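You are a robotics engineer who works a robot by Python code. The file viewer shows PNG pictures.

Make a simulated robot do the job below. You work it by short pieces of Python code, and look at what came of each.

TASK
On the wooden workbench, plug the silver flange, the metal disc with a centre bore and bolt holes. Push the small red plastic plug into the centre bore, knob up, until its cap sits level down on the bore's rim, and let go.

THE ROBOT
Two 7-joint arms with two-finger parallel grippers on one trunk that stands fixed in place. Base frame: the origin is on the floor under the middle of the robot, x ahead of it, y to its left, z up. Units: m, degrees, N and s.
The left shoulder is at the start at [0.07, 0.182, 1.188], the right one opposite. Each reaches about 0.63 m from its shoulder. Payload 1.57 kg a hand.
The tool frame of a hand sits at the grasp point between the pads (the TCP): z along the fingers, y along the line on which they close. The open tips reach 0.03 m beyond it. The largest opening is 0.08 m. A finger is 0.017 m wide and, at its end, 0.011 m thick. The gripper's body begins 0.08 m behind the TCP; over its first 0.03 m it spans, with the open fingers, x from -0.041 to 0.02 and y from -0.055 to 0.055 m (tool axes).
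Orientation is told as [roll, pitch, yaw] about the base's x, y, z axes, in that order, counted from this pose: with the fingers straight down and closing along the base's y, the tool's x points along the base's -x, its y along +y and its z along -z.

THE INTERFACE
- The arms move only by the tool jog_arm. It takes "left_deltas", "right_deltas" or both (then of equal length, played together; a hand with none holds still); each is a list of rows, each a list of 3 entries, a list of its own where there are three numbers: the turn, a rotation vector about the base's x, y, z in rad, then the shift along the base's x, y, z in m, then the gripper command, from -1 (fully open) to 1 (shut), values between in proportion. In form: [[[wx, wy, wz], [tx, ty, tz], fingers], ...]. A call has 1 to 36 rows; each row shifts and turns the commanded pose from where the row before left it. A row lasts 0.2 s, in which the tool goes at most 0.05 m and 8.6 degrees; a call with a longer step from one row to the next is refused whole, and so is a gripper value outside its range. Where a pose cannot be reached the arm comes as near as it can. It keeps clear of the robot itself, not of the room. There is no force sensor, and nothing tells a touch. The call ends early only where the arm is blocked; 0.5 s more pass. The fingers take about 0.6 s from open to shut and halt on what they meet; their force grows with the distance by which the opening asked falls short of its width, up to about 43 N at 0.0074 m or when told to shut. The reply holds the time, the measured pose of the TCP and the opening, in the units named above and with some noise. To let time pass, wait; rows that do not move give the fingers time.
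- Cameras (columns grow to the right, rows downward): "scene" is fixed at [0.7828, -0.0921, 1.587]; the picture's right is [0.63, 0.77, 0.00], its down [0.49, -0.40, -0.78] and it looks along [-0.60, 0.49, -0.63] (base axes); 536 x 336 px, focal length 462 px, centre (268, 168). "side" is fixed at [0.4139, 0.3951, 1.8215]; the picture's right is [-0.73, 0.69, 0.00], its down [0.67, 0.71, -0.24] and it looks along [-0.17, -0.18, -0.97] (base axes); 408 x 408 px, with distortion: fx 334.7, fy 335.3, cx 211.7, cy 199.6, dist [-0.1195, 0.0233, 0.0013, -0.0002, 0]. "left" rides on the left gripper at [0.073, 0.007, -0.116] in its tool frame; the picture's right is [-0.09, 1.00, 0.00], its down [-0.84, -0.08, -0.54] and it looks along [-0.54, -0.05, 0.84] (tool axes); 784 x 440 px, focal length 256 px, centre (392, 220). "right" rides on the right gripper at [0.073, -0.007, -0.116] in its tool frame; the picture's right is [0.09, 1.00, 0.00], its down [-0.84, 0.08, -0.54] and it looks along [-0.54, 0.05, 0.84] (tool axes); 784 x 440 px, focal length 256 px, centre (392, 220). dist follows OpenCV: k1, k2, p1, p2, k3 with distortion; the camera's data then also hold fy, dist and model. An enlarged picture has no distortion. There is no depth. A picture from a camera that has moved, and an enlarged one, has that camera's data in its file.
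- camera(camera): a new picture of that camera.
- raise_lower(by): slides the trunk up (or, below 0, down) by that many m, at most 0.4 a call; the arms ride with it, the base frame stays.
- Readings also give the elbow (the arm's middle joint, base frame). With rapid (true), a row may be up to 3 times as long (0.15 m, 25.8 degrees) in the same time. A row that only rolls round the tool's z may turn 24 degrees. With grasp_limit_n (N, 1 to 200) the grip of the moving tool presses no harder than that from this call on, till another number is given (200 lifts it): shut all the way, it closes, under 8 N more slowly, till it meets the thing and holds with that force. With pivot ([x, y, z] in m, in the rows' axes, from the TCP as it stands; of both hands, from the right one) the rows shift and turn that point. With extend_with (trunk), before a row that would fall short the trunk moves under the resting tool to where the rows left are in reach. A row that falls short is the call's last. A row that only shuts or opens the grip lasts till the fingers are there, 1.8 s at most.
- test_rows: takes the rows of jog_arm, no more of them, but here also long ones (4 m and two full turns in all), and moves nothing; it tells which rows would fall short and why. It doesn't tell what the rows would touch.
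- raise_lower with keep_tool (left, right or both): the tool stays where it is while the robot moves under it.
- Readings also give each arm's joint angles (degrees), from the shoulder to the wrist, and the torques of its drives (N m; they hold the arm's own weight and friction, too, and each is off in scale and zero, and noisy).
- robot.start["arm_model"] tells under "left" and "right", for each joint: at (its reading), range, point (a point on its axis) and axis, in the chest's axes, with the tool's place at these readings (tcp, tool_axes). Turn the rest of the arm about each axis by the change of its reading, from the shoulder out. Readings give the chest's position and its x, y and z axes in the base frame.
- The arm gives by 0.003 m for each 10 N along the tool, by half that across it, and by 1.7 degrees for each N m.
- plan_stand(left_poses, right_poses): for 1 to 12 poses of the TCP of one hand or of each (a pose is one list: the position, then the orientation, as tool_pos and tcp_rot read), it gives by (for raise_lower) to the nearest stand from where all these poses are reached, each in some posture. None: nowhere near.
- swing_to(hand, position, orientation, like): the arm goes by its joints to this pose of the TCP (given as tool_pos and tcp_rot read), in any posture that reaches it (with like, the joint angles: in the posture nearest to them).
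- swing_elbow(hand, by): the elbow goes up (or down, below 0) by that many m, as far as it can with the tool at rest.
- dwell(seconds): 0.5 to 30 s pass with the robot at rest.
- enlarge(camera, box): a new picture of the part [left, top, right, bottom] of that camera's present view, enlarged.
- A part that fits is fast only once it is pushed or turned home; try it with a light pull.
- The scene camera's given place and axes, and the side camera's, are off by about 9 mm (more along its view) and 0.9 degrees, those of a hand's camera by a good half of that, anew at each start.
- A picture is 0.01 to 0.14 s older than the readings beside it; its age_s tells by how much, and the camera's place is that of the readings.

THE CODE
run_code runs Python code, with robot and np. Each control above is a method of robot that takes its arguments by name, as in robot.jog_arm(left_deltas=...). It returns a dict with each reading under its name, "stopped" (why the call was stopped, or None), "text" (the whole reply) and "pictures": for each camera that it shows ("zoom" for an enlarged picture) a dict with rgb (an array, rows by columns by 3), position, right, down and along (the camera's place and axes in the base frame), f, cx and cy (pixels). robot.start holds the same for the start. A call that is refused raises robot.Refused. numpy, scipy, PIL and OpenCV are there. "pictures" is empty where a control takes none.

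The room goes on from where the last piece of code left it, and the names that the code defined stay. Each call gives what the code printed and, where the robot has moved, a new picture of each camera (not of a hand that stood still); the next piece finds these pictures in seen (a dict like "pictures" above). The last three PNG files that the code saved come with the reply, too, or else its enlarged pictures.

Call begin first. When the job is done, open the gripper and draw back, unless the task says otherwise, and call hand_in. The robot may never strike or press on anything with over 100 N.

Request:
begin()

```text
The code runs in /workdir/runs/start0.
clock: 0.0
left_tool_pos: [0.2698, 0.3525, 1.2145]
left_tcp_rot: [-0.1, 0.1, 0.0]
left_width: 0.0801
left_joint angles: [131.7, -8.1, 77.3, 79.1, 49.9, 112.0, 96.1]
left_joint torques: [4.47, -1.82, -1.74, -1.87, 0.03, 0.02, 0.04]
left_elbow: [0.2321, 0.172, 1.334]
right_tool_pos: [0.3289, 0.0083, 1.212]
right_tcp_rot: [0.2, -0.1, 0.1]
right_width: 0.08
right_joint angles: [135.0, -2.7, -95.0, 54.0, 131.7, -109.6, 62.1]
right_joint torques: [5.11, 2.08, 1.83, -2.08, -0.02, 0.06, -0.05]
right_elbow: [0.2257, -0.151, 1.3382]
trunk travel left (down, up): [-0.825, 0.115]
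chest position: [0.0031, 0.0029, 1.1881]
chest axes: [[1.0, 0.0002, -0.0024], [-0.0002, 1.0, -0.0013], [0.0024, 0.0013, 1.0]]
at 0 s; pictures: scene, right, left, side
```

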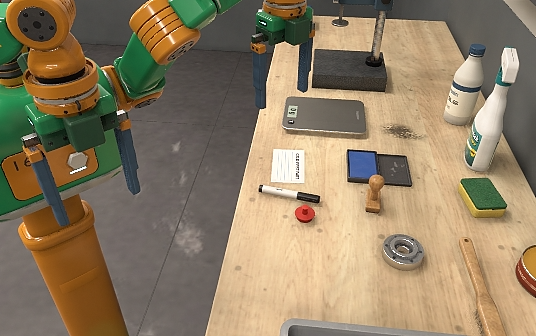

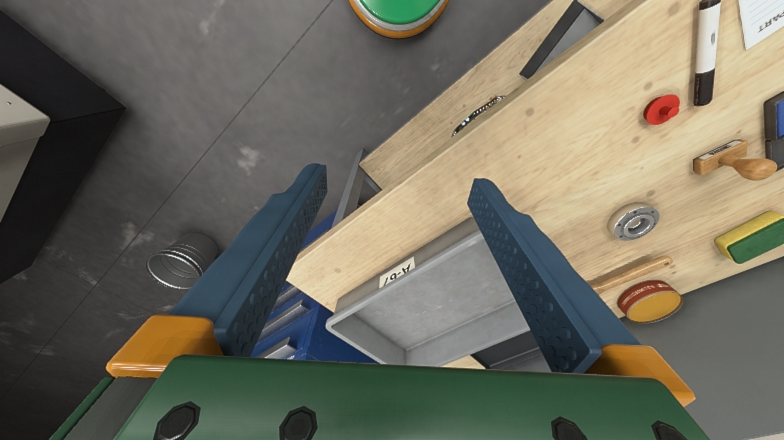

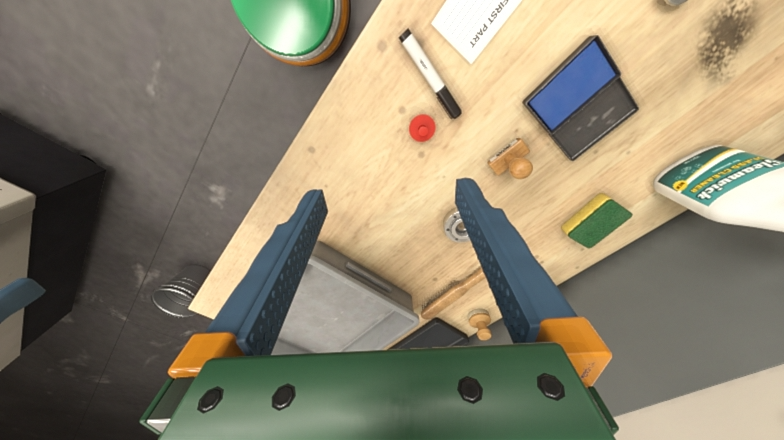

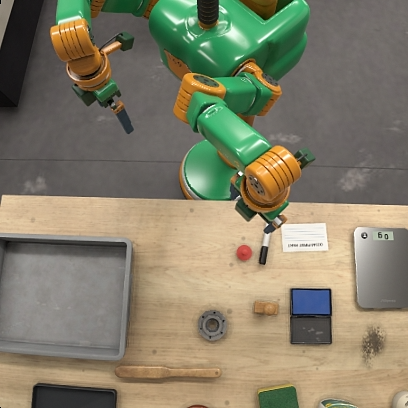

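```python
s=robot.start
print(s.keys())
for k,v in s['pictures'].items():
    print(k,{a:b for a,b in v.items() if a!='rgb'})
print(s['arm_model'])
from PIL import Image
def save(p,name): Image.fromarray(p['rgb'].astype(np.uint8)).save(name)
z1=robot.enlarge(camera='scene',box=[270,180,350,240])['pictures']['zoom'];save(z1,'a.png')
z2=robot.enlarge(camera='scene',box=[365,220,445,280])['pictures']['zoom'];save(z2,'b.png')
z3=robot.enlarge(camera='side',box=[180,235,290,345])['pictures']['zoom'];save(z3,'c.png')
print({a:b for a,b in z1.items() if a!='rgb'},z1['rgb'].shape)
```

```text
dict_keys(['stopped', 'text', 'clock', 'left_tool_pos', 'left_tcp_rot', 'left_width', 'left_joint angles', 'left_joint torques', 'left_elbow', 'right_tool_pos', 'right_tcp_rot', 'right_width', 'right_joint angles', 'right_joint torques', 'right_elbow', 'trunk travel left (down, up)', 'chest position', 'chest axes', 'pictures', 'arm_model'])
scene {'position': array([ 0.7828, -0.0921,  1.587 ]), 'right': array([0.6345, 0.7729, 0.    ]), 'down': array([ 0.4852, -0.3982, -0.7785]), 'along': array([-0.6017,  0.4939, -0.6277]), 'f': 461.6, 'cx': 268.0, 'cy': 168.0, 'age_s': 0.129}
right {'position': array([0.2565, 0.    , 1.327 ]), 'right': array([-0.0922,  0.9957,  0.002 ]), 'down': array([0.8364, 0.0763, 0.5428]), 'along': array([ 0.5404,  0.0517, -0.8398]), 'f': 256.5, 'cx': 392.0, 'cy': 220.0, 'age_s': 0.123}
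left {'position': array([0.197 , 0.3578, 1.3296]), 'right': array([ 0.0908,  0.9959, -0.001 ]), 'down': array([ 0.8375, -0.0758,  0.5412]), 'along': array([ 0.5389, -0.05  , -0.8409]), 'f': 256.5, 'cx': 392.0, 'cy': 220.0, 'age_s': 0.12}
side {'position': array([0.4139, 0.3951, 1.8215]), 'right': array([-0.7275,  0.6861,  0.    ]), 'down': array([ 0.6656,  0.7057, -0.2427]), 'along': array([-0.1666, -0.1766, -0.9701]), 'f': 334.7, 'cx': 211.7, 'cy': 199.6, 'fy': 335.3, 'dist': array([-0.1195,  0.0233,  0.0013, -0.0002,  0.    ]), 'model': 'radial', 'age_s': 0.109}
{'left': {'at': [131.67, -8.13, 77.34, 79.12, 49.93, 112.01, 96.12], 'range': [[-66.0, 170.0], [-23.0, 147.0], [-147.0, 147.0], [2.0, 144.0], [-164.0, 164.0], [-115.0, 115.0], [-172.0, 172.0]], 'point': [[0.0672, 0.1282, 0.0001], [0.0672, 0.1805, 0.0002], [0.1155, 0.1711, 0.0434], [0.2274, 0.171, 0.15], [0.25, 0.2232, 0.1877], [0.2633, 0.3495, 0.2394], [0.2635, 0.3496, 0.1844]], 'axis': [[0.0, -1.0, -0.0013], [-0.6666, -0.001, 0.7454], [-0.7379, 0.1423, -0.6597], [-0.6735, -0.2179, 0.7063], [-0.0968, -0.9213, -0.3766], [-0.9943, 0.1061, -0.004], [-0.0042, -0.0015, 1.0]], 'slides': [False, False, False, False, False, False, False], 'tcp': [0.2642, 0.3498, 0.0294], 'tool_axes': [[-1.0, -0.0005, -0.0042], [-0.0005, 1.0, 0.0015], [0.0042, 0.0015, -1.0]]}, 'right': {'at': [134.99, -2.68, -95.03, 53.96, 131.69, -109.59, 62.1], 'range': [[-66.0, 170.0], [-23.0, 147.0], [-147.0, 147.0], [2.0, 144.0], [-164.0, 164.0], [-115.0, 115.0], [-172.0, 172.0]], 'point': [[0.0672, -0.1314, -0.0002], [0.0672, -0.1836, -0.0003], [0.1133, -0.1806, 0.0461], [0.2217, -0.1513, 0.1523], [0.2624, -0.1099, 0.1883], [0.3225, 0.0041, 0.235], [0.3228, 0.0043, 0.18]], 'axis': [[0.0, -1.0, -0.0013], [0.7087, 0.0009, -0.7055], [0.7047, 0.0458,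 0.708], [-0.7089, 0.0867, 0.7], [0.4383, 0.8317, 0.3409], [0.8841, -0.4672, 0.0031], [0.0055, 0.0037, -1.0]], 'slides': [False, False, False, False, False, False, False], 'tcp': [0.3236, 0.0049, 0.025], 'tool_axes': [[-1.0, -0.0009, -0.0055], [-0.0009, 1.0, 0.0037], [0.0055, 0.0037, -1.0]]}}
{'position': array([ 0.7828, -0.0921,  1.587 ]), 'right': array([0.6345, 0.7729, 0.    ]), 'down': array([ 0.4852, -0.3982, -0.7785]), 'along': array([-0.6017,  0.4939, -0.6277]), 'f': 2584.8, 'cx': 32.8, 'cy': -67.2, 'age_s': 0.129} (336, 536, 3)
at 0 s; pictures: a.png, b.png, c.png
```

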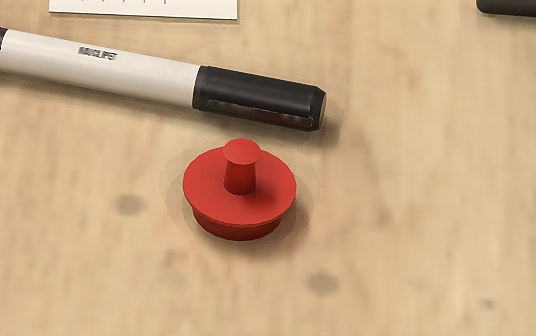

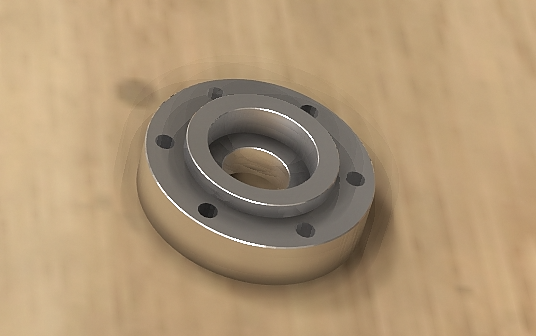

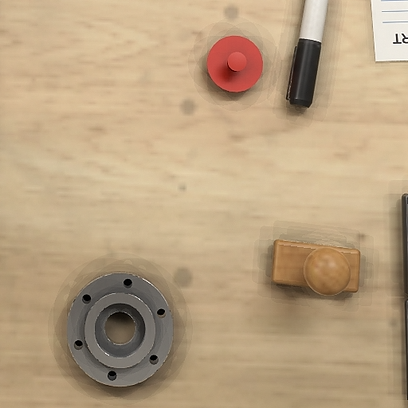

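```python
import cv2
def ray(p,u,v):
    if 'dist' in p and p.get('dist') is not None:
        K=np.array([[p['f'],0,p['cx']],[0,p['fy'],p['cy']],[0,0,1]])
        x,y=cv2.undistortPoints(np.array([[[u,v]]],float),K,np.array(p['dist']))[0,0]
    else:
        x=(u-p['cx'])/p['f'];y=(v-p['cy'])/p['f']
    d=x*np.array(p['right'])+y*np.array(p['down'])+np.array(p['along'])
    return np.array(p['position']),d/np.linalg.norm(d)
def tri(rs):
    A=np.zeros((3,3));b=np.zeros(3)
    for o,d in rs:
        M=np.eye(3)-np.outer(d,d);A+=M;b+=M@o
    x=np.linalg.solve(A,b)
    return x,[round(float(np.linalg.norm(np.cross(x-o,d))),4) for o,d in rs]
def onz(p,u,v,z):
    o,d=ray(p,u,v);return o+d*(z-o[2])/d[2]
def proj(p,X):
    r=np.array(X)-p['position'];z=r@p['along']
    return np.array([p['cx']+p['f']*(r@p['right'])/z,p['cy']+p['f']*(r@p['down'])/z])
z4=robot.enlarge(camera='left',box=[382,98,462,158])['pictures']['zoom'];save(z4,'a.png')
z5=robot.enlarge(camera='right',box=[622,80,702,140])['pictures']['zoom'];save(z5,'b.png')
z6=robot.enlarge(camera='right',box=[594,190,674,250])['pictures']['zoom'];save(z6,'c.png')
print(tri([ray(z1,241,151),ray(z3,236.5,62)]))
print(tri([ray(z2,264,150),ray(z3,118,326)]))
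print(z4['rgb'].shape)
```

```text
(array([0.29859329, 0.39952219, 0.93213412]), [0.0034, 0.0034])
(array([0.48979802, 0.47425048, 0.9244401 ]), [0.0054, 0.0054])
(440, 784, 3)
at 0 s; pictures: a.png, b.png, c.png
```

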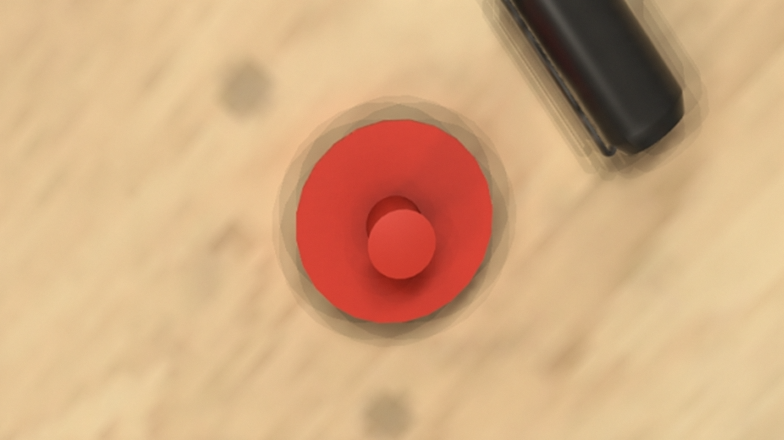

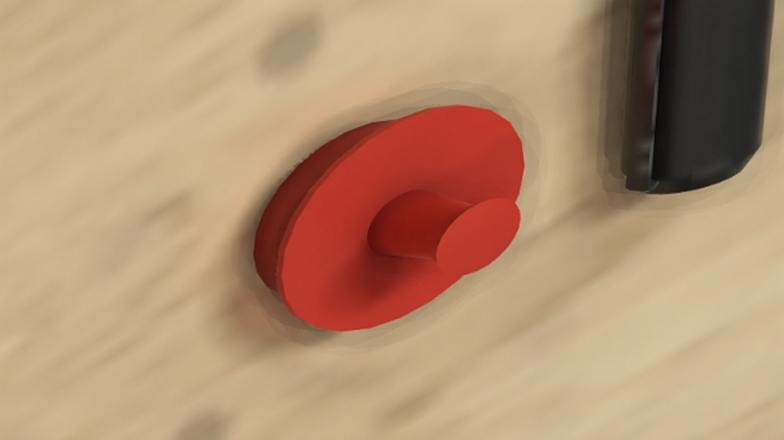

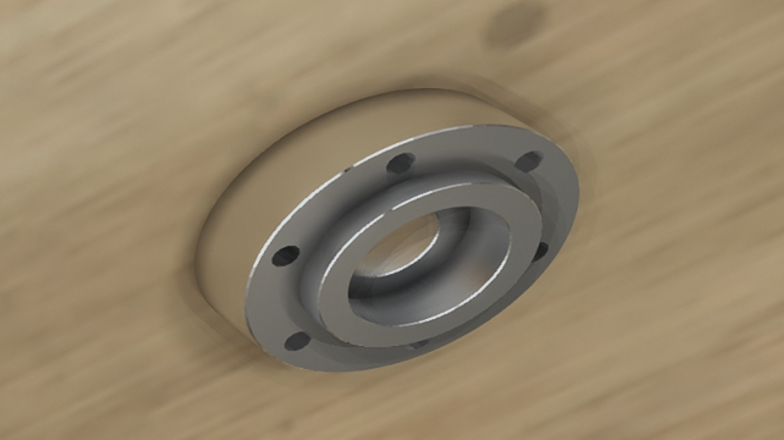

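```python
print('knob',tri([ray(z1,241,151),ray(z3,236.5,62),ray(z4,402,244),ray(z5,478,236)]))
print('knob hands',tri([ray(z4,402,244),ray(z5,478,236)]))
print('cap',tri([ray(z1,240,185),ray(z3,234.5,63.5),ray(z4,394,221),ray(z5,402,218)]))
print('cap hands',tri([ray(z4,394,221),ray(z5,402,218)]))
print('bore',tri([ray(z2,264,150),ray(z3,118,326),ray(z6,430,266)]))
print('spot1',tri([ray(z1,130,205),ray(z3,231,13),ray(z4,245,88),ray(z5,290,45)]))
print('spot1 hands',tri([ray(z4,245,88),ray(z5,290,45)]))
print('spot3',tri([ray(z2,133,92),ray(z3,183,278),ray(z6,516,24)]))
for p,n in((z4,196),):
    print('cap dia',n/p['f']*((np.array([.3,.4,.915])-p['position'])@p['along']))
print('side scale',((np.array([.3,.4,.915])-z3['position'])@z3['along'])/z3['f'])
```

```text
knob (array([0.29586205, 0.39921091, 0.9367476 ]), [0.0075, 0.0019, 0.004, 0.0096])
knob hands (array([0.28993938, 0.39329859, 0.95162297]), [0.0027, 0.0027])
cap (array([0.29560522, 0.39942582, 0.91941644]), [0.008, 0.0023, 0.0041, 0.0099])
cap hands (array([0.28949611, 0.39338388, 0.93517902]), [0.0026, 0.0026])
bore (array([0.48701472, 0.47662371, 0.92978402]), [0.0085, 0.0062, 0.0094])
spot1 (array([0.26862762, 0.37004805, 0.90637974]), [0.0075, 0.002, 0.004, 0.0095])
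spot1 hands (array([0.26372817, 0.36530891, 0.92102352]), [0.003, 0.003])
spot3 (array([0.4305585 , 0.48594015, 0.90368578]), [0.0071, 0.0044, 0.0088])
cap dia 0.04189411060662447
side scale 0.0007479840403366945
at 0 s; pictures: none, as the robot has not moved
```

```python
from scipy.spatial.transform import Rotation as Rot
from scipy.optimize import least_squares
R0=np.diag([-1.,1,-1])
def rpy2R(r): return Rot.from_euler('xyz',r,degrees=True).as_matrix()@R0
def R2rpy(R): return Rot.from_matrix(R@R0).as_euler('xyz',degrees=True)
AM=s['arm_model']
def fk(q,hand='left',chest=None,full=False):
    m=AM[hand];R=np.eye(3);t=np.zeros(3);pts=[]
    for i in range(7):
        a=np.array(m['axis'][i]);a/=np.linalg.norm(a);p=np.array(m['point'][i])
        pts.append(R@p+t)
        Ri=Rot.from_rotvec(a*np.radians(q[i]-m['at'][i])).as_matrix()
        t=R@(p-Ri@p)+t;R=R@Ri
    P=R@np.array(m['tcp'])+t;Rt=R@np.array(m['tool_axes']).T
    c=np.array(s['chest position']) if chest is None else np.array(chest)
    C=np.array(s['chest axes']).T
    if full: return C@P+c,C@Rt,[C@x+c for x in pts]
    return C@P+c,C@Rt
print(fk(s['left_joint angles']))
def ik(P,R,q0,hand='left',chest=None,w=0.0005):
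    rg=np.array(AM[hand]['range'])
    def f(q):
        p,r=fk(q,hand,chest)
        return np.r_[(p-P)*100,Rot.from_matrix(r@R.T).as_rotvec()*20,(q-q0)*w]
    o=least_squares(f,np.clip(q0,rg[:,0]+3.1,rg[:,1]-3.1),bounds=(rg[:,0]+3,rg[:,1]-3))
    return o.x,np.linalg.norm(o.fun[:3])*10,np.degrees(np.linalg.norm(o.fun[3:6])/20)
def ori(tilt,az,flip):
    R=rpy2R([0,-tilt,az])
    if flip: R=R@np.diag([-1.,-1,1])
    return R
for flip in (0,1):
  for tilt in (0,15,25,30,35,40):
    R=ori(tilt,35,flip);r=list(R2rpy(R))
    try:
        o=robot.plan_stand(left_poses=[[0.296,0.399,0.95]+r,[0.487,0.476,0.96]+r,[0.487,0.476,1.0]+r])
        print(flip,tilt,np.round(r,1),o['text'])
    except Exception as e: print(flip,tilt,e)
```

```text
(array([0.26707608, 0.35302032, 1.2166012 ]), array([[-1.00000941e+00, -1.14775301e-03,  1.88130695e-03],
       [-1.15561755e-03,  1.00000111e+00,  8.29369764e-04],
       [-1.88177130e-03,  8.28820414e-04, -1.00001156e+00]]))
0 0 [ 0.  0. 35.] by: None
0 15 [ -0. -15.  35.] by: None
0 25 [ -0. -25.  35.] by: None
0 30 [  0. -30.  35.] by: None
0 35 [  0. -35.  35.] by: 0.0
0 40 [ -0. -40.  35.] by: 0.0
1 0 [   0.    0. -145.] by: None
1 15 [   0.   15. -145.] by: None
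1 25 [   0.   25. -145.] by: None
1 30 [   0.   30. -145.] by: None
1 35 [  -0.   35. -145.] by: 0.0
1 40 [   0.   40. -145.] by: 0.0
at 0 s; pictures: scene, side
```

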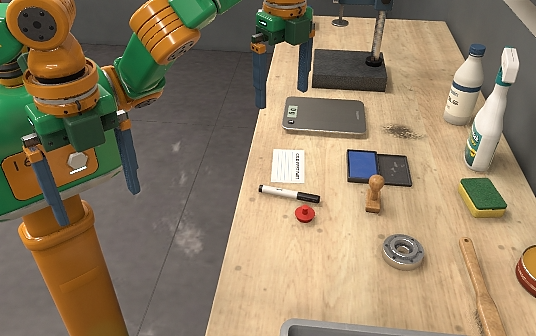

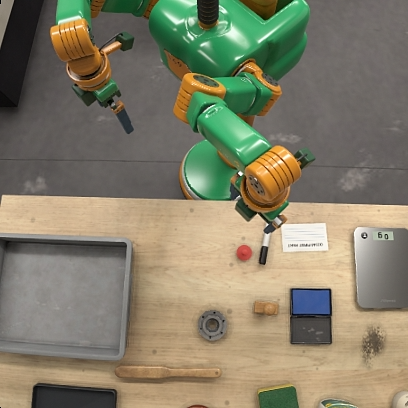

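```python
rng=np.random.default_rng(0)
q0=np.array(s['left_joint angles'])
rg=np.array(AM['left']['range'])
for flip in (0,1):
  for tilt in (35,40):
    for nm,P in (('plug',[0.286,0.392,0.95]),('bore',[0.477,0.469,0.97])):
      sols=[]
      for k in range(6):
        qi=q0 if k==0 else rng.uniform(rg[:,0],rg[:,1])
        q,e,a=ik(np.array(P),ori(tilt,35,flip),qi)
        if e<1 and a<.5: sols.append((np.round(q).astype(int).tolist(),np.round(fk(q,full=True)[2][3],2).tolist()))
      print(flip,tilt,nm);[print('   ',x) for x in sols]
z=robot.enlarge(camera='scene',box=[230,20,340,120])['pictures']['zoom'];save(z,'a.png')
z=robot.enlarge(camera='scene',box=[0,100,170,240])['pictures']['zoom'];save(z,'b.png')
```

```text
0 35 plug
    ([89, -13, 111, 138, 143, 80, 80], [0.29, 0.16, 1.18])
    ([80, 111, -105, 138, 38, -60, 79], [0.01, 0.39, 1.19])
    ([127, 13, 135, 138, -33, -51, -143], [0.25, 0.25, 1.3])
0 35 bore
    ([93, 6, 109, 64, 104, 46, 134], [0.29, 0.23, 1.19])
    ([44, 50, -15, 64, -147, 74, -156], [0.19, 0.35, 1.1])
    ([62, 63, -57, 64, -125, 62, -143], [0.18, 0.37, 1.14])
    ([93, 65, -108, 64, -107, 49, -135], [0.18, 0.37, 1.19])
    ([90, 65, -104, 64, -108, 50, -135], [0.18, 0.37, 1.18])
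0 40 plug
    ([88, -12, 116, 140, 152, 83, 76], [0.29, 0.16, 1.17])
    ([47, 111, -85, 140, 21, -54, 101], [0.03, 0.4, 1.23])
    ([121, 13, 136, 140, 153, 61, 34], [0.26, 0.25, 1.28])
    ([36, 111, -76, 141, 19, -52, 106], [0.04, 0.39, 1.24])
    ([137, 29, 140, 140, 161, 52, 9], [0.21, 0.3, 1.31])
0 40 bore
    ([92, 3, 110, 72, 116, 44, 123], [0.29, 0.21, 1.19])
    ([106, 10, 131, 72, 101, 28, 114], [0.28, 0.24, 1.23])
    ([38, 30, 18, 72, 7, -78, 7], [0.2, 0.3, 1.06])
    ([80, 0, 91, 72, 128, 56, 133], [0.28, 0.21, 1.15])
1 35 plug
    ([40, -15, 74, 138, 161, 105, -55], [0.21, 0.15, 1.03])
    ([109, -2, 125, 138, 141, 65, -120], [0.28, 0.19, 1.25])
    ([115, 3, 129, 138, -38, -60, 53], [0.27, 0.21, 1.27])
    ([-63, 60, 50, 138, 39, -72, -117], [-0.01, 0.38, 1.13])
    ([78, -16, 103, 138, -35, -87, 90], [0.28, 0.14, 1.14])
    ([49, -17, 81, 138, -24, -102, 116], [0.23, 0.14, 1.05])
1 35 bore
    ([79, 4, 85, 64, 123, 61, -38], [0.28, 0.22, 1.15])
    ([106, 13, 132, 64, 80, 31, -47], [0.27, 0.25, 1.23])
    ([-63, 127, 22, 64, -80, 30, 47], [0.2, 0.35, 1.23])
    ([43, 40, 3, 64, -161, 79, 14], [0.2, 0.32, 1.08])
    ([-63, 127, 22, 64, -80, 30, 47], [0.2, 0.35, 1.23])
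1 40 plug
    ([58, -20, 94, 140, 160, 96, -76], [0.25, 0.13, 1.08])
    ([-36, 144, -39, 140, -14, -49, -3], [0.18, 0.32, 1.31])
    ([167, 55, 135, 140, 3, -47, -38], [0.11, 0.37, 1.29])
    ([39, -19, 78, 140, -12, -101, 123], [0.21, 0.13, 1.02])
1 40 bore
    ([69, 1, 76, 72, 138, 64, -38], [0.28, 0.21, 1.12])
    ([113, 18, 144, 72, 89, 17, -68], [0.27, 0.26, 1.25])
    ([71, 69, -78, 72, 56, -53, -130], [0.17, 0.38, 1.16])
    ([60, 67, -61, 72, 51, -57, -134], [0.16, 0.38, 1.15])
at 0 s; pictures: a.png, b.png
```

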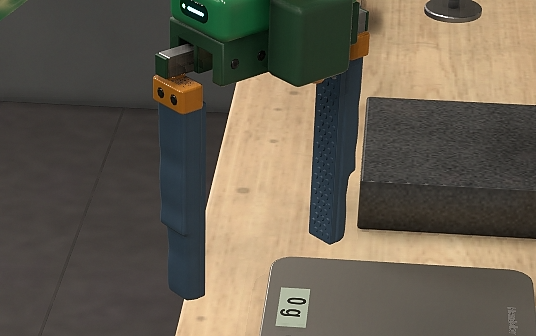

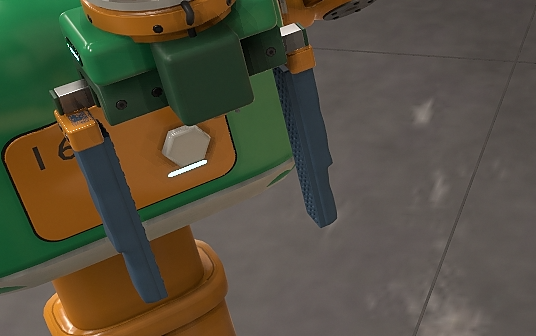

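```python
R35=ori(35,35,1)
Pv=np.array([0.33,0.41,1.10])
qv,e,a=ik(Pv,R35,np.array([120,0,115,120,120,50,-100.]))
print(qv.round(),e,a)
for t in np.linspace(0,1,9):
    p,r,pts=fk(q0+(qv-q0)*t,full=True)
    print(round(t,2),p.round(3),r[:,2].round(2),pts[3].round(2),pts[5].round(2))
sc=s['pictures']['scene']
for nm,uv in (('spray',(479,165)),('bottle',(457,118)),('stamp',(372,207)),('sponge',(483,207)),('gauge',(350,80))):
    print(nm,onz(sc,*uv,0.905).round(3))
print('stamp top',tri([ray(sc,377,181),ray(z3,327,272),ray(s['pictures']['left'],521,168)]))
```

```text
[131. -16. 102. 123.  92.  58. -78.] 0.00045404631930074675 0.0001808752154933331
0.0 [0.267 0.353 1.217] [ 0.  0. -1.] [0.23 0.17 1.34] [0.27 0.35 1.43]
0.12 [0.286 0.361 1.2  ] [ 0.11  0.02 -0.99] [0.23 0.17 1.34] [0.26 0.36 1.41]
0.25 [0.304 0.368 1.185] [ 0.21  0.03 -0.98] [0.23 0.17 1.33] [0.26 0.36 1.39]
0.38 [0.319 0.375 1.17 ] [ 0.3   0.06 -0.95] [0.23 0.16 1.33] [0.26 0.36 1.37]
0.5 [0.331 0.381 1.157] [ 0.38  0.1  -0.92] [0.23 0.16 1.33] [0.25 0.36 1.35]
0.62 [0.339 0.389 1.143] [ 0.43  0.14 -0.89] [0.23 0.16 1.33] [0.25 0.36 1.33]
0.75 [0.342 0.396 1.129] [ 0.47  0.2  -0.86] [0.24 0.15 1.33] [0.24 0.35 1.31]
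0.88 [0.339 0.403 1.115] [ 0.48  0.26 -0.84] [0.24 0.15 1.33] [0.24 0.35 1.29]
1.0 [0.33 0.41 1.1 ] [ 0.47  0.33 -0.82] [0.24 0.15 1.33] [0.23 0.34 1.27]
spray [0.438 0.839 0.905]
bottle [0.288 0.979 0.905]
stamp [0.372 0.532 0.905]
sponge [0.522 0.715 0.905]
gauge [-0.045  0.914  0.905]
stamp top (array([0.35842777, 0.54176073, 0.962177  ]), [0.0061, 0.0038, 0.0035])
at 0 s; pictures: none, as the robot has not moved
```

```python
def show(o):
    print({k:o[k] for k in o if k.startswith('left_') or k in('stopped','clock','chest position')})
o=robot.swing_to(hand='left',position=Pv.tolist(),orientation=R2rpy(R35).tolist(),like=qv.tolist())
show(o);last=o
```

```text
{'stopped': None, 'clock': 3.1, 'left_tool_pos': [0.3308, 0.4116, 1.0991], 'left_tcp_rot': [0.0, 35.0, -144.9], 'left_width': 0.0801, 'left_joint angles': [129.2, -15.7, 100.0, 123.0, 92.5, 60.5, -78.4], 'left_joint torques': [4.41, -1.07, -2.26, -2.2, 0.7, -0.01, 0.03], 'left_elbow': [0.2381, 0.1452, 1.3216], 'chest position': [0.0031, 0.0027, 1.1882]}
at 3 s; pictures: scene, left, side
```

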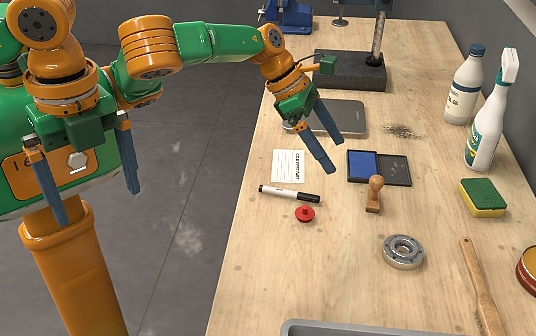

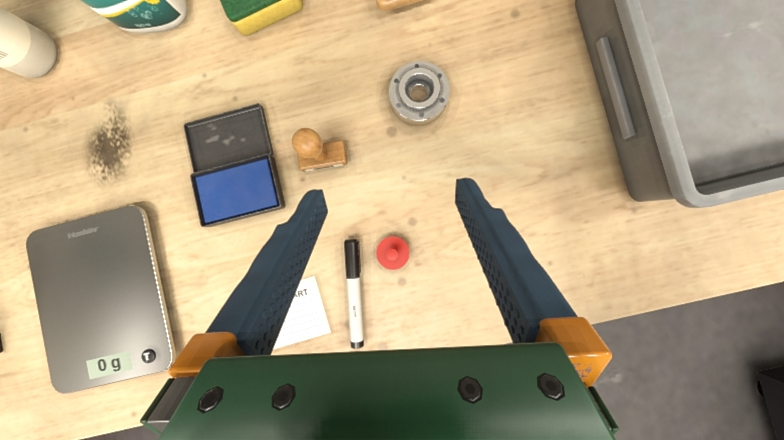

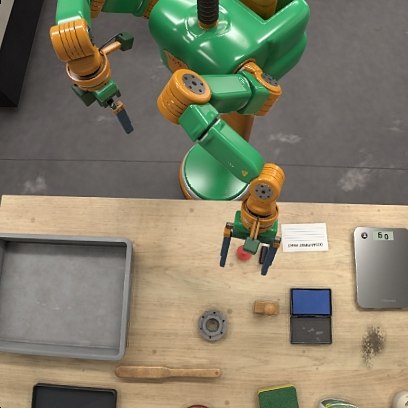

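```python
def state(n=4):
    Ps=[];Rs=[];W=[]
    for i in range(n):
        o=robot.camera(camera='left')
        if 'left_tool_pos' not in o: print(o.keys());break
        Ps.append(o['left_tool_pos']);Rs.append(o['left_tcp_rot']);W.append(o['left_width'])
    return np.array(Ps),np.array(Rs),W,o
try:
    a=state(6);print(a[0],a[1],a[2])
    print({k:v for k,v in a[3]['pictures']['left'].items() if k!='rgb'})
except Exception as e: print(e)
def zoomat(cam,p,X,half):
    u,v=proj(p,X);H,W=p['rgb'].shape[:2]
    hw=half*W/H
    b=[int(round(u-hw)),int(round(v-half)),int(round(u+hw)),int(round(v+half))]
    b=[max(b[0],0),max(b[1],0),min(b[2],W),min(b[3],H)]
    return robot.enlarge(camera=cam,box=b)
o=robot.enlarge(camera='left',box=[330,215,460,288]);print(o.keys());save(o['pictures']['zoom'],'a.png')
o=robot.enlarge(camera='left',box=[355,55,485,128]);save(o['pictures']['zoom'],'b.png')
```

```text
dict_keys(['stopped', 'text', 'taken', 'pictures'])
[] [] []
{'position': array([0.3296, 0.3998, 1.2357]), 'right': array([ 0.5104, -0.8583, -0.0519]), 'down': array([-0.8599, -0.5092, -0.0358]), 'along': array([ 0.0043,  0.063 , -0.998 ]), 'f': 256.5, 'cx': 392.0, 'cy': 220.0, 'age_s': 0.114}
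dict_keys(['stopped', 'text', '6.03 times; it has an f, cx and cy of its own', 'pictures'])
at 3 s; pictures: a.png, b.png
```

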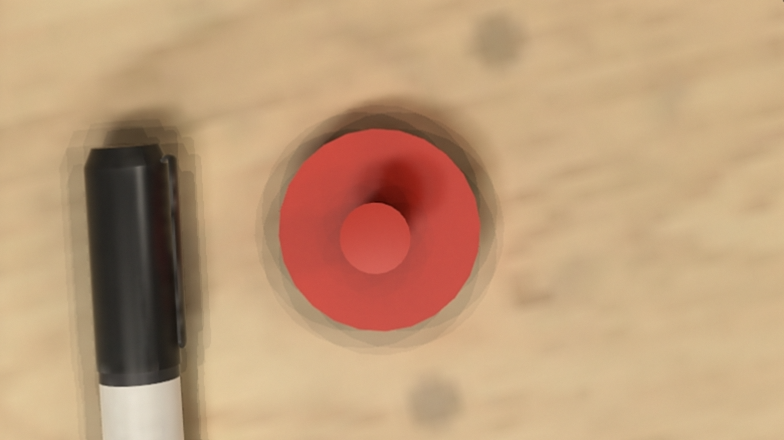

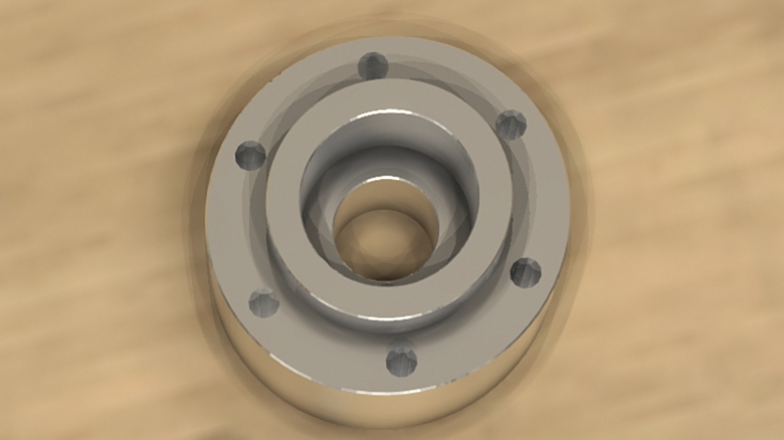

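```python
cmdP=Pv.copy();cmdR=R35.copy();cmdG=-1.0
def rows_to(P,R=None,g=None,step=0.025,astep=6,nmin=1):
    R=cmdR if R is None else R; g=cmdG if g is None else g
    d=np.array(P)-cmdP; w=Rot.from_matrix(R@cmdR.T).as_rotvec()
    n=max(nmin,int(np.ceil(np.linalg.norm(d)/step)),int(np.ceil(np.degrees(np.linalg.norm(w))/astep)))
    return [[(w/n).tolist(),(d/n).tolist(),float(g)] for i in range(n)],R,g
def move(P,R=None,g=None,step=0.025,astep=6,nmin=1,test=True,quiet=False,**kw):
    global cmdP,cmdR,cmdG,last
    rows,R,g=rows_to(P,R,g,step,astep,nmin)
    o=robot.jog_arm(left_deltas=rows,**kw)
    cmdP=np.array(P,float);cmdR=R.copy();cmdG=g;last=o
    if not quiet or o['stopped']:
        print('t',o['clock'],'stop',o['stopped'],'pos',o['left_tool_pos'],'err',((np.array(o['left_tool_pos'])-cmdP)*1000).round(1),'rot',o['left_tcp_rot'],'w',o['left_width'],'q',o['left_joint angles'],'chest z',o['chest position'][2])
    if o['stopped']: print(o['text']);raise RuntimeError('stopped')
    return o
def test(P,R=None):
    rows,R,g=rows_to(P,R);print(robot.test_rows(left_deltas=rows)['text'])
PL=np.array([0.296,0.399,0.925]);FL=np.array([0.487,0.476,0.93])
views=[]
def grab(tag=''):
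    o=robot.dwell(seconds=0.5)
    p=robot.camera(camera='left')['pictures']['left']
    v={'P':np.array(o['left_tool_pos']),'rpy':np.array(o['left_tcp_rot']),'q':o['left_joint angles'],'chest':o['chest position'],'cmdP':cmdP.copy(),'cmdR':cmdR.copy(),'full':p,'tag':tag}
    for nm,X,r in(('plug',PL,0.04),('fl',FL,0.06)):
        u,w=proj(p,X);d=(X-p['position'])@p['along']
        if 20<u<764 and 20<w<350:
            v[nm]=zoomat('left',p,X,max(37,r/d*p['f']))['pictures']['zoom']
    views.append(v);return v
for i in range(5):
    o=robot.dwell(seconds=0.5);print(o['left_tool_pos'],o['left_tcp_rot'],o['left_width'])
grab()
test([0.42,0.45,1.06])
move([0.42,0.45,1.06]);grab()
print(last.keys())
```

```text
[0.3309, 0.4117, 1.0991] [-0.1, 34.9, -145.0] 0.0801
[0.3309, 0.4118, 1.0991] [-0.1, 34.9, -144.9] 0.0801
[0.3309, 0.4117, 1.0991] [-0.1, 34.9, -144.9] 0.0801
[0.3309, 0.4117, 1.0991] [-0.1, 34.9, -144.9] 0.0801
[0.3309, 0.4117, 1.0991] [-0.1, 34.9, -144.9] 0.0801
every row is in reach
t 7.7 stop None pos [0.4206, 0.4499, 1.0594] err [ 0.6 -0.1 -0.6] rot [0.0, 34.9, -144.9] w 0.0801 q [115.0, -4.3, 106.5, 93.2, 96.3, 54.3, -60.7] chest z 1.1882
dict_keys(['stopped', 'text', 'clock', 'left_tool_pos', 'left_tcp_rot', 'left_width', 'left_joint angles', 'left_joint torques', 'left_elbow', 'right_tool_pos', 'right_tcp_rot', 'right_width', 'right_joint angles', 'right_joint torques', 'right_elbow', "left joints allow a turn about the tool's z of", 'trunk travel left (down, up)', 'chest position', 'chest axes', 'pictures'])
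at 8 s; pictures: scene, left, side, 035_zoom.png, 036_zoom.png, 041_zoom.png
```

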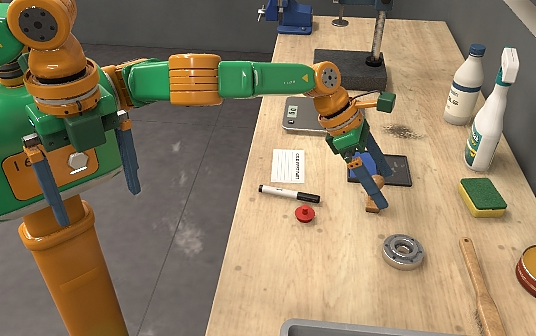

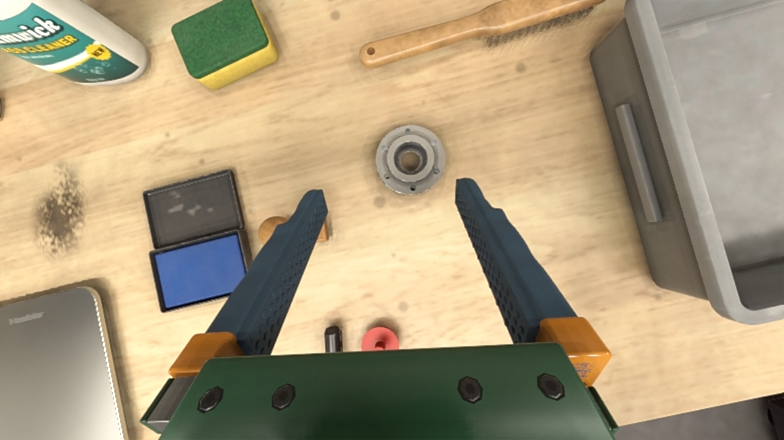

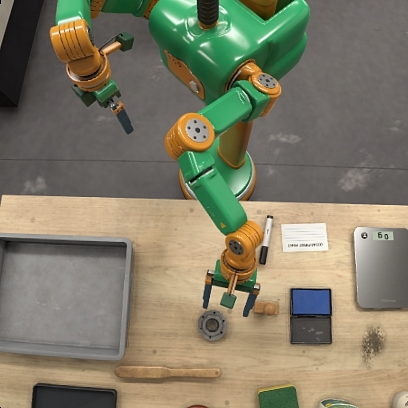

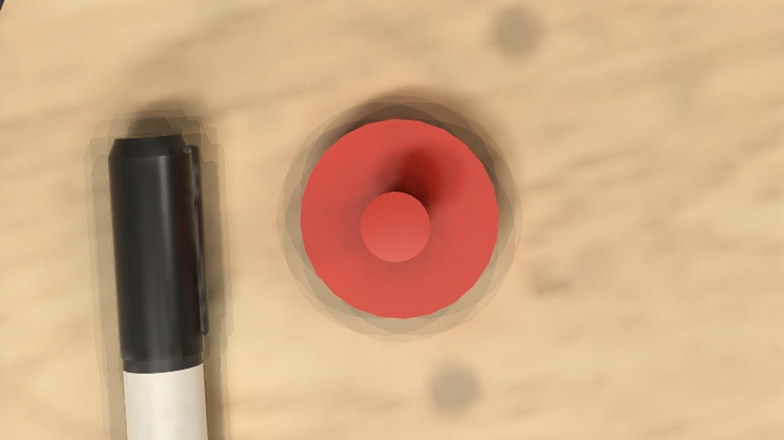

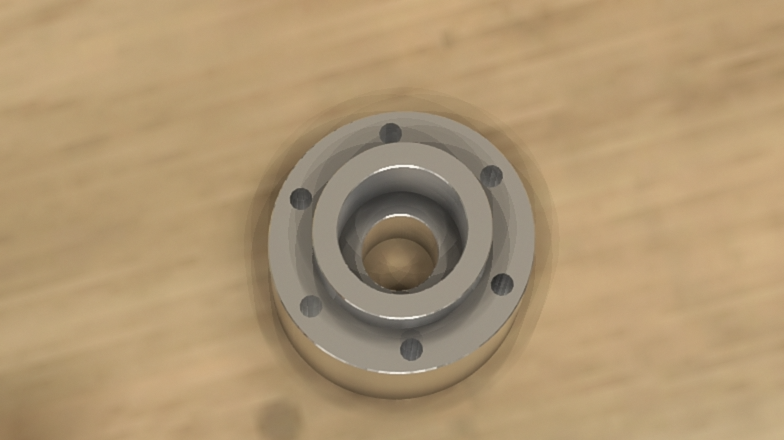

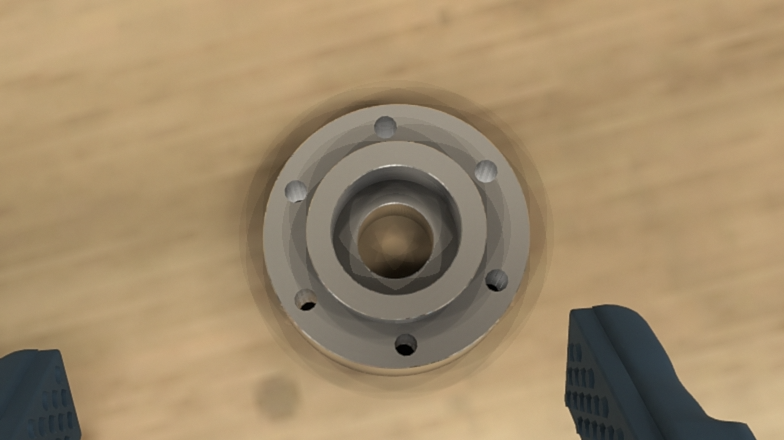

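```python
poses=[([0.465,0.46,1.03],ori(35,35,1)),
([0.40,0.38,1.06],ori(35,5,1)),
([0.37,0.47,1.07],ori(35,70,1)),
([0.35,0.43,1.05],ori(15,40,1)),
([0.36,0.42,1.07],ori(35,35,1)@Rot.from_euler('y',0,degrees=True).as_matrix()@Rot.from_euler('z',35,degrees=True).as_matrix()),
([0.36,0.42,1.07],ori(35,35,1)@Rot.from_euler('z',-35,degrees=True).as_matrix()),
([0.33,0.41,1.05],ori(35,35,1))]
for P,R in poses:
    rows,_,_=rows_to(P,R);t=robot.test_rows(left_deltas=rows)['text']
    if 'every row' not in t: print(P,t);continue
    move(P,R);grab()
ims=[cv2.resize(v['full']['rgb'].astype(np.uint8),(392,220)) for v in views]
while len(ims)%3: ims.append(ims[0]*0)
Image.fromarray(np.vstack([np.hstack(ims[i:i+3]) for i in range(0,len(ims),3)])).save('a.png')
```

```text
t 10.0 stop None pos [0.4657, 0.4606, 1.0299] err [ 0.7  0.6 -0.1] rot [-0.1, 34.9, -145.0] w 0.0801 q [106.2, 1.2, 108.5, 75.5, 95.5, 50.4, -48.8] chest z 1.1883
t 12.0 stop None pos [0.4, 0.3799, 1.0593] err [ 0.  -0.1 -0.7] rot [0.0, 34.9, -174.8] w 0.0801 q [123.6, -6.5, 110.4, 108.4, 98.9, 68.1, -99.6] chest z 1.1867
t 15.1 stop None pos [0.3701, 0.4704, 1.0694] err [ 0.1  0.4 -0.6] rot [0.2, 34.9, -109.9] w 0.0801 q [110.0, -11.8, 99.2, 96.7, 80.5, 49.0, -16.0] chest z 1.1881
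t 17.1 stop None pos [0.3504, 0.4293, 1.0506] err [ 0.4 -0.7  0.6] rot [-0.1, 15.2, -140.3] w 0.0801 q [118.8, -1.9, 104.4, 92.9, 72.7, 66.1, -47.8] chest z 1.1881
t 19.5 stop None pos [0.3626, 0.4197, 1.0702] err [ 2.6 -0.3  0.2] rot [-22.1, 27.7, 174.5] w 0.0801 q [129.3, -11.1, 111.2, 116.7, 96.1, 49.7, -112.2] chest z 1.1881
t 22.9 stop None pos [0.3614, 0.4192, 1.0714] err [ 1.4 -0.8  1.4] rot [21.8, 28.1, -104.6] w 0.0801 q [132.1, -9.9, 113.4, 116.4, 94.3, 47.2, -42.3] chest z 1.1858
t 25.0 stop None pos [0.3313, 0.4085, 1.0497] err [ 1.3 -1.5 -0.3] rot [-0.3, 34.8, -144.9] w 0.0801 q [129.6, -11.1, 112.7, 127.3, 105.3, 50.5, -90.9] chest z 1.1879
at 25 s; pictures: scene, left, side, a.png
```

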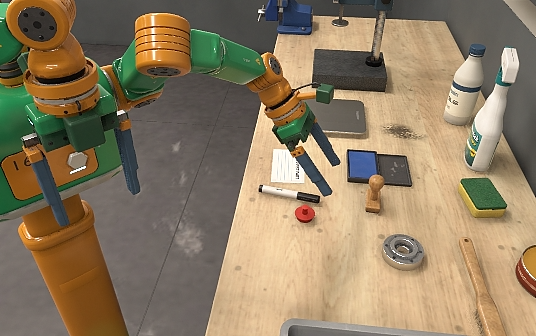

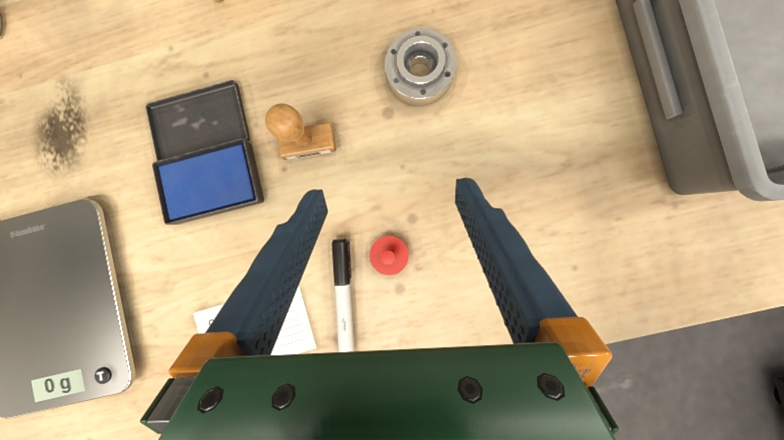

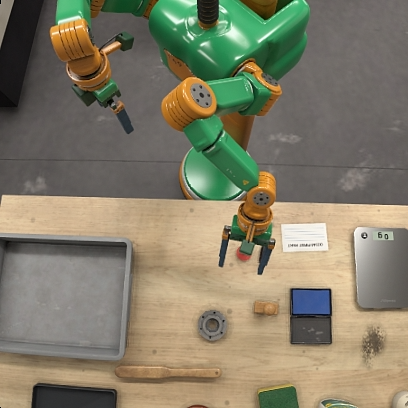

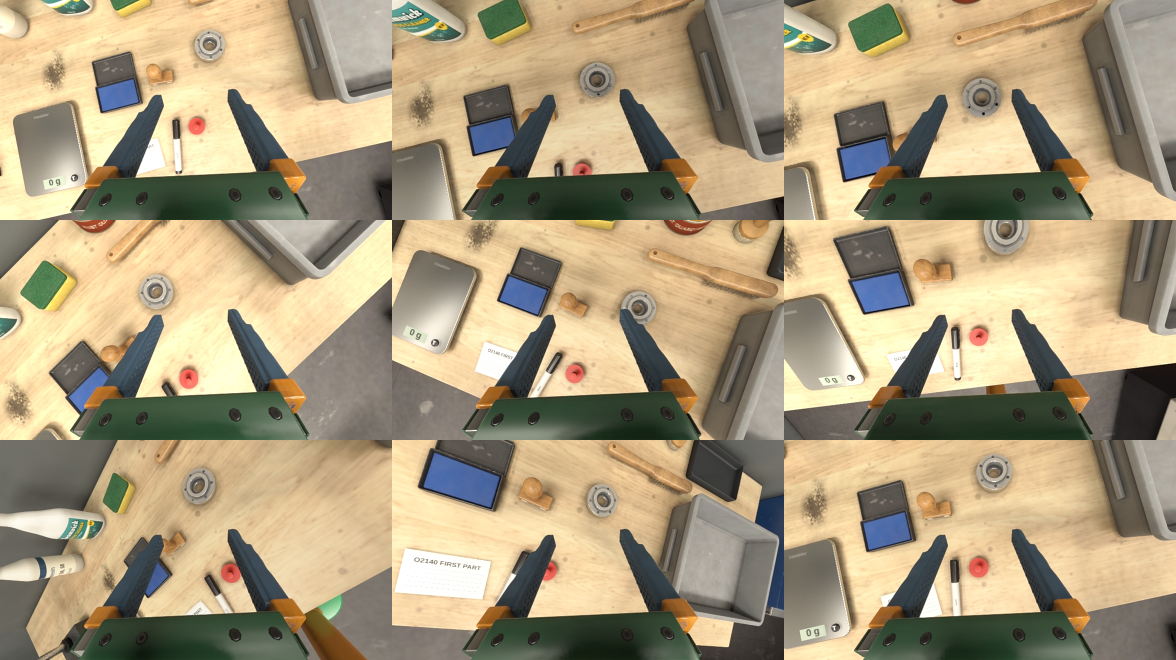

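```python
import time
t0=time.time()
def camR(p): 
    M=np.array([p['right'],p['down'],p['along']]).T
    U,_,Vt=np.linalg.svd(M);return U@Vt
mask=np.full((440,784),255,np.uint8)
cv2.fillPoly(mask,[np.array([[130,440],[165,360],[195,320],[300,180],[335,185],[280,345],[505,335],[450,200],[452,172],[480,172],[560,310],[590,312],[620,350],[625,440]])],0)
sift=cv2.SIFT_create(contrastThreshold=0.015)
feats=[]
for v in views:
    g=cv2.cvtColor(v['full']['rgb'].astype(np.uint8),cv2.COLOR_RGB2GRAY)
    k,d=sift.detectAndCompute(g,mask);feats.append((np.array([x.pt for x in k]),d))
bf=cv2.BFMatcher()
pairs=[]
for i in range(len(views)):
    for j in range(i+1,len(views)):
        ms=bf.knnMatch(feats[i][1],feats[j][1],k=2);c=0
        for m,n in ms:
            if m.distance<0.7*n.distance:
                a=feats[i][0][m.queryIdx];b=feats[j][0][m.trainIdx]
                X,e=tri([ray(views[i]['full'],*a),ray(views[j]['full'],*b)])
                if max(e)<0.006 and 0.85<X[2]<1.0: pairs.append((i,j,*a,*b));c+=1
        print(c,end=' ')
    print()
pairs=np.array(pairs)
I=pairs[:,0].astype(int);J=pairs[:,1].astype(int)
C0=np.array([v['full']['position'] for v in views]);RC0=np.array([camR(v['full']) for v in views])
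def cams(x):
    Rm=Rot.from_rotvec(x[3:6]).as_matrix()
    dv=x[8:].reshape(-1,6)
    C=C0+RC0@x[:3]+dv[:,:3]
    Rc=Rot.from_rotvec(dv[:,3:]).as_matrix()@RC0@Rm
    return C,Rc
def res(x,ret=False,sp=0.0003,sr=0.001):
    C,Rc=cams(x);f=256.5
    def dr(uv,K):
        d=np.c_[(uv[:,0]+0.5*HALF-392)/f,(uv[:,1]+0.5*HALF-220)/f,np.ones(len(uv))]
        d=np.einsum('nij,nj->ni',Rc[K],d);return d/np.linalg.norm(d,axis=1)[:,None]
    a=dr(pairs[:,2:4],I);b=dr(pairs[:,4:6],J);t=C[J]-C[I]
    na=np.cross(t,a);nb=np.cross(t,b)
    e=np.einsum('ni,ni->n',np.cross(a,b),t)/np.sqrt((na**2).sum(1)+(nb**2).sum(1))*f
    if ret: return e,a,b,C
    dv=x[8:].reshape(-1,6)
    e=np.sign(e)*np.sqrt(2*np.log1p((e/0.4)**2))*0.7
    return np.r_[e,x[:3]/0.005,x[3:6]/0.01,x[6:8],(dv[:,:3]/sp).ravel(),(dv[:,3:]/sr).ravel()]
for HALF in (0,1):
    o=least_squares(res,np.zeros(8+6*len(views)),x_scale=0.001)
    e=res(o.x,True)[0];cov=np.linalg.inv(o.jac.T@o.jac)
    print(HALF,o.cost,len(e),np.median(abs(e)),np.median(abs(res(o.x*0,True)[0])),(o.x[:3]*1000).round(2),np.degrees(o.x[3:6]).round(2),(np.sqrt(np.diag(cov))[:6]*1000).round(2))
    print((o.x[8:].reshape(-1,6)*1000).round(1))
xcal=o.x.copy()
print(time.time()-t0)
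```

```text
295 197 268 259 92 136 113 378 
373 283 315 82 109 76 262 
253 231 53 63 60 192 
214 71 136 77 248 
89 81 122 236 
20 36 97 
53 102 
86 

0 685.4342816305424 5758 0.06418256769076716 0.438004953444879 [ 1.17 -3.79  1.87] [-0.26  0.16 -0.24] [0.37 0.4  0.74 0.92 1.14 1.74]
[[-0.5  0.5 -0.1  0.9  1.   0. ]
 [ 0.1 -0.3  0.3 -0.3 -0.7 -1. ]
 [-0.3 -0.2 -0.9 -0.2 -0.3  0.6]
 [ 0.5  0.2 -0.2  0.4  0.2  0.3]
 [ 0.2  0.4 -0.1  0.4 -1.2 -0.1]
 [ 0.6 -1.   0.2 -1.8 -0.5 -0.4]
 [-0.1  0.6 -0.2  1.2 -0.   0.4]
 [-0.5  0.5 -0.2  0.4  0.1  0.2]
 [ 0.  -0.7  1.2 -0.2  0.3  0.4]]
1 688.2906761079358 5758 0.06420464447965105 0.40892744484274807 [ 0.61 -4.38  1.94] [-0.25  0.15 -0.24] [0.37 0.4  0.74 0.92 1.14 1.74]
[[-0.5  0.5 -0.1  0.9  1.   0.1]
 [ 0.1 -0.2  0.3 -0.3 -0.7 -1. ]
 [-0.3 -0.2 -0.9 -0.2 -0.3  0.6]
 [ 0.4  0.2 -0.2  0.5  0.3  0.3]
 [ 0.2  0.4 -0.   0.3 -1.3 -0. ]
 [ 0.6 -1.   0.2 -1.9 -0.5 -0.4]
 [-0.1  0.5 -0.1  1.5  0.1 -0.1]
 [-0.5  0.5 -0.3  0.4  0.1  0.5]
 [ 0.1 -0.8  1.2 -0.2  0.4  0.5]]
11.19188380241394
at 25 s; pictures: none, as the robot has not moved
```

```python
def cal(p,k=None):
    R=camR(p);C=np.array(p['position'])+R@xcal[:3];R=R@Rot.from_rotvec(xcal[3:6]).as_matrix()
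    if k is not None:
        dv=xcal[8:].reshape(-1,6)[k];C=C+dv[:3];R=Rot.from_rotvec(dv[3:]).as_matrix()@R
    q=dict(p);q.update(position=C,right=R[:,0],down=R[:,1],along=R[:,2]);return q
def projN(p,X):
    r=np.array(X)-p['position'];z=r@p['along']
    return np.c_[p['cx']+p['f']*(r@p['right'])/z,p['cy']+p['f']*(r@p['down'])/z]
def circ(c,r,n=90,N=None):
    a=np.linspace(0,2*np.pi,n,endpoint=False)
    e1=np.array([1.,0,0]);e2=np.array([0,1.,0])
    if N is not None:
        N=np.array(N)/np.linalg.norm(N);e1=np.cross(e2,N);e1/=np.linalg.norm(e1);e2=np.cross(N,e1)
    return np.array(c)+r*(np.outer(np.cos(a),e1)+np.outer(np.sin(a),e2))
def draw(p,curves,col=(0,255,0)):
    im=np.ascontiguousarray(p['rgb'].astype(np.uint8)).copy()
    for c in curves:
        for u,v in projN(p,c)-0.5:
            if abs(u)<5000 and abs(v)<5000: cv2.circle(im,(int(round(u)),int(round(v))),1,col,-1)
    return im
def tile(ims,n,name,sc=1):
    ims=[cv2.resize(i,None,fx=sc,fy=sc,interpolation=cv2.INTER_AREA) for i in ims]
    while len(ims)%n: ims.append(ims[0]*0)
    Image.fromarray(np.vstack([np.hstack(ims[i:i+n]) for i in range(0,len(ims),n)])).save(name)
print([(k,'plug' in v,'fl' in v) for k,v in enumerate(views)])
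tile([v['plug']['rgb'].astype(np.uint8)[:,172:612] for v in views if 'plug' in v],4,'a.png',0.8)
tile([v['fl']['rgb'].astype(np.uint8)[:,172:612] for v in views if 'fl' in v],3,'b.png',0.9)
# table height
e,a,b,C=res(xcal,True)
X=np.array([tri([(C[I[n]],a[n]),(C[J[n]],b[n])])[0] for n in range(len(I)) if abs(e[n])<0.3 and np.linalg.norm(C[I[n]]-C[J[n]])>0.06])
h,ed=np.histogram(X[:,2],bins=np.arange(0.89,0.94,0.001));print(list(zip(ed.round(3),h)))
```

```text
[(0, True, True), (1, False, True), (2, False, True), (3, True, True), (4, True, True), (5, True, False), (6, True, True), (7, True, True), (8, True, True)]
[(np.float64(0.89), np.int64(3)), (np.float64(0.891), np.int64(6)), (np.float64(0.892), np.int64(4)), (np.float64(0.893), np.int64(9)), (np.float64(0.894), np.int64(15)), (np.float64(0.895), np.int64(39)), (np.float64(0.896), np.int64(88)), (np.float64(0.897), np.int64(364)), (np.float64(0.898), np.int64(1292)), (np.float64(0.899), np.int64(793)), (np.float64(0.9), np.int64(183)), (np.float64(0.901), np.int64(179)), (np.float64(0.902), np.int64(67)), (np.float64(0.903), np.int64(24)), (np.float64(0.904), np.int64(16)), (np.float64(0.905), np.int64(8)), (np.float64(0.906), np.int64(13)), (np.float64(0.907), np.int64(5)), (np.float64(0.908), np.int64(6)), (np.float64(0.909), np.int64(11)), (np.float64(0.91), np.int64(11)), (np.float64(0.911), np.int64(17)), (np.float64(0.912), np.int64(23)), (np.float64(0.913), np.int64(17)), (np.float64(0.914), np.int64(15)), (np.float64(0.915), np.int64(15)), (np.float64(0.916), np.int64(25)), (np.float64(0.917), np.int64(18)), (np.float64(0.918), np.int64(2)), (np.float64(0.919), np.int64(9)), (np.float64(0.92), np.int64(6)), (np.float64(0.921), np.int64(1)), (np.float64(0.922), np.int64(1)), (np.float64(0.923), np.int64(3)),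 (np.float64(0.924), np.int64(0)), (np.float64(0.925), np.int64(0)), (np.float64(0.926), np.int64(3)), (np.float64(0.927), np.int64(1)), (np.float64(0.928), np.int64(5)), (np.float64(0.929), np.int64(6)), (np.float64(0.93), np.int64(26)), (np.float64(0.931), np.int64(29)), (np.float64(0.932), np.int64(7)), (np.float64(0.933), np.int64(10)), (np.float64(0.934), np.int64(9)), (np.float64(0.935), np.int64(19)), (np.float64(0.936), np.int64(12)), (np.float64(0.937), np.int64(13)), (np.float64(0.938), np.int64(10))]
at 25 s; pictures: a.png, b.png
```

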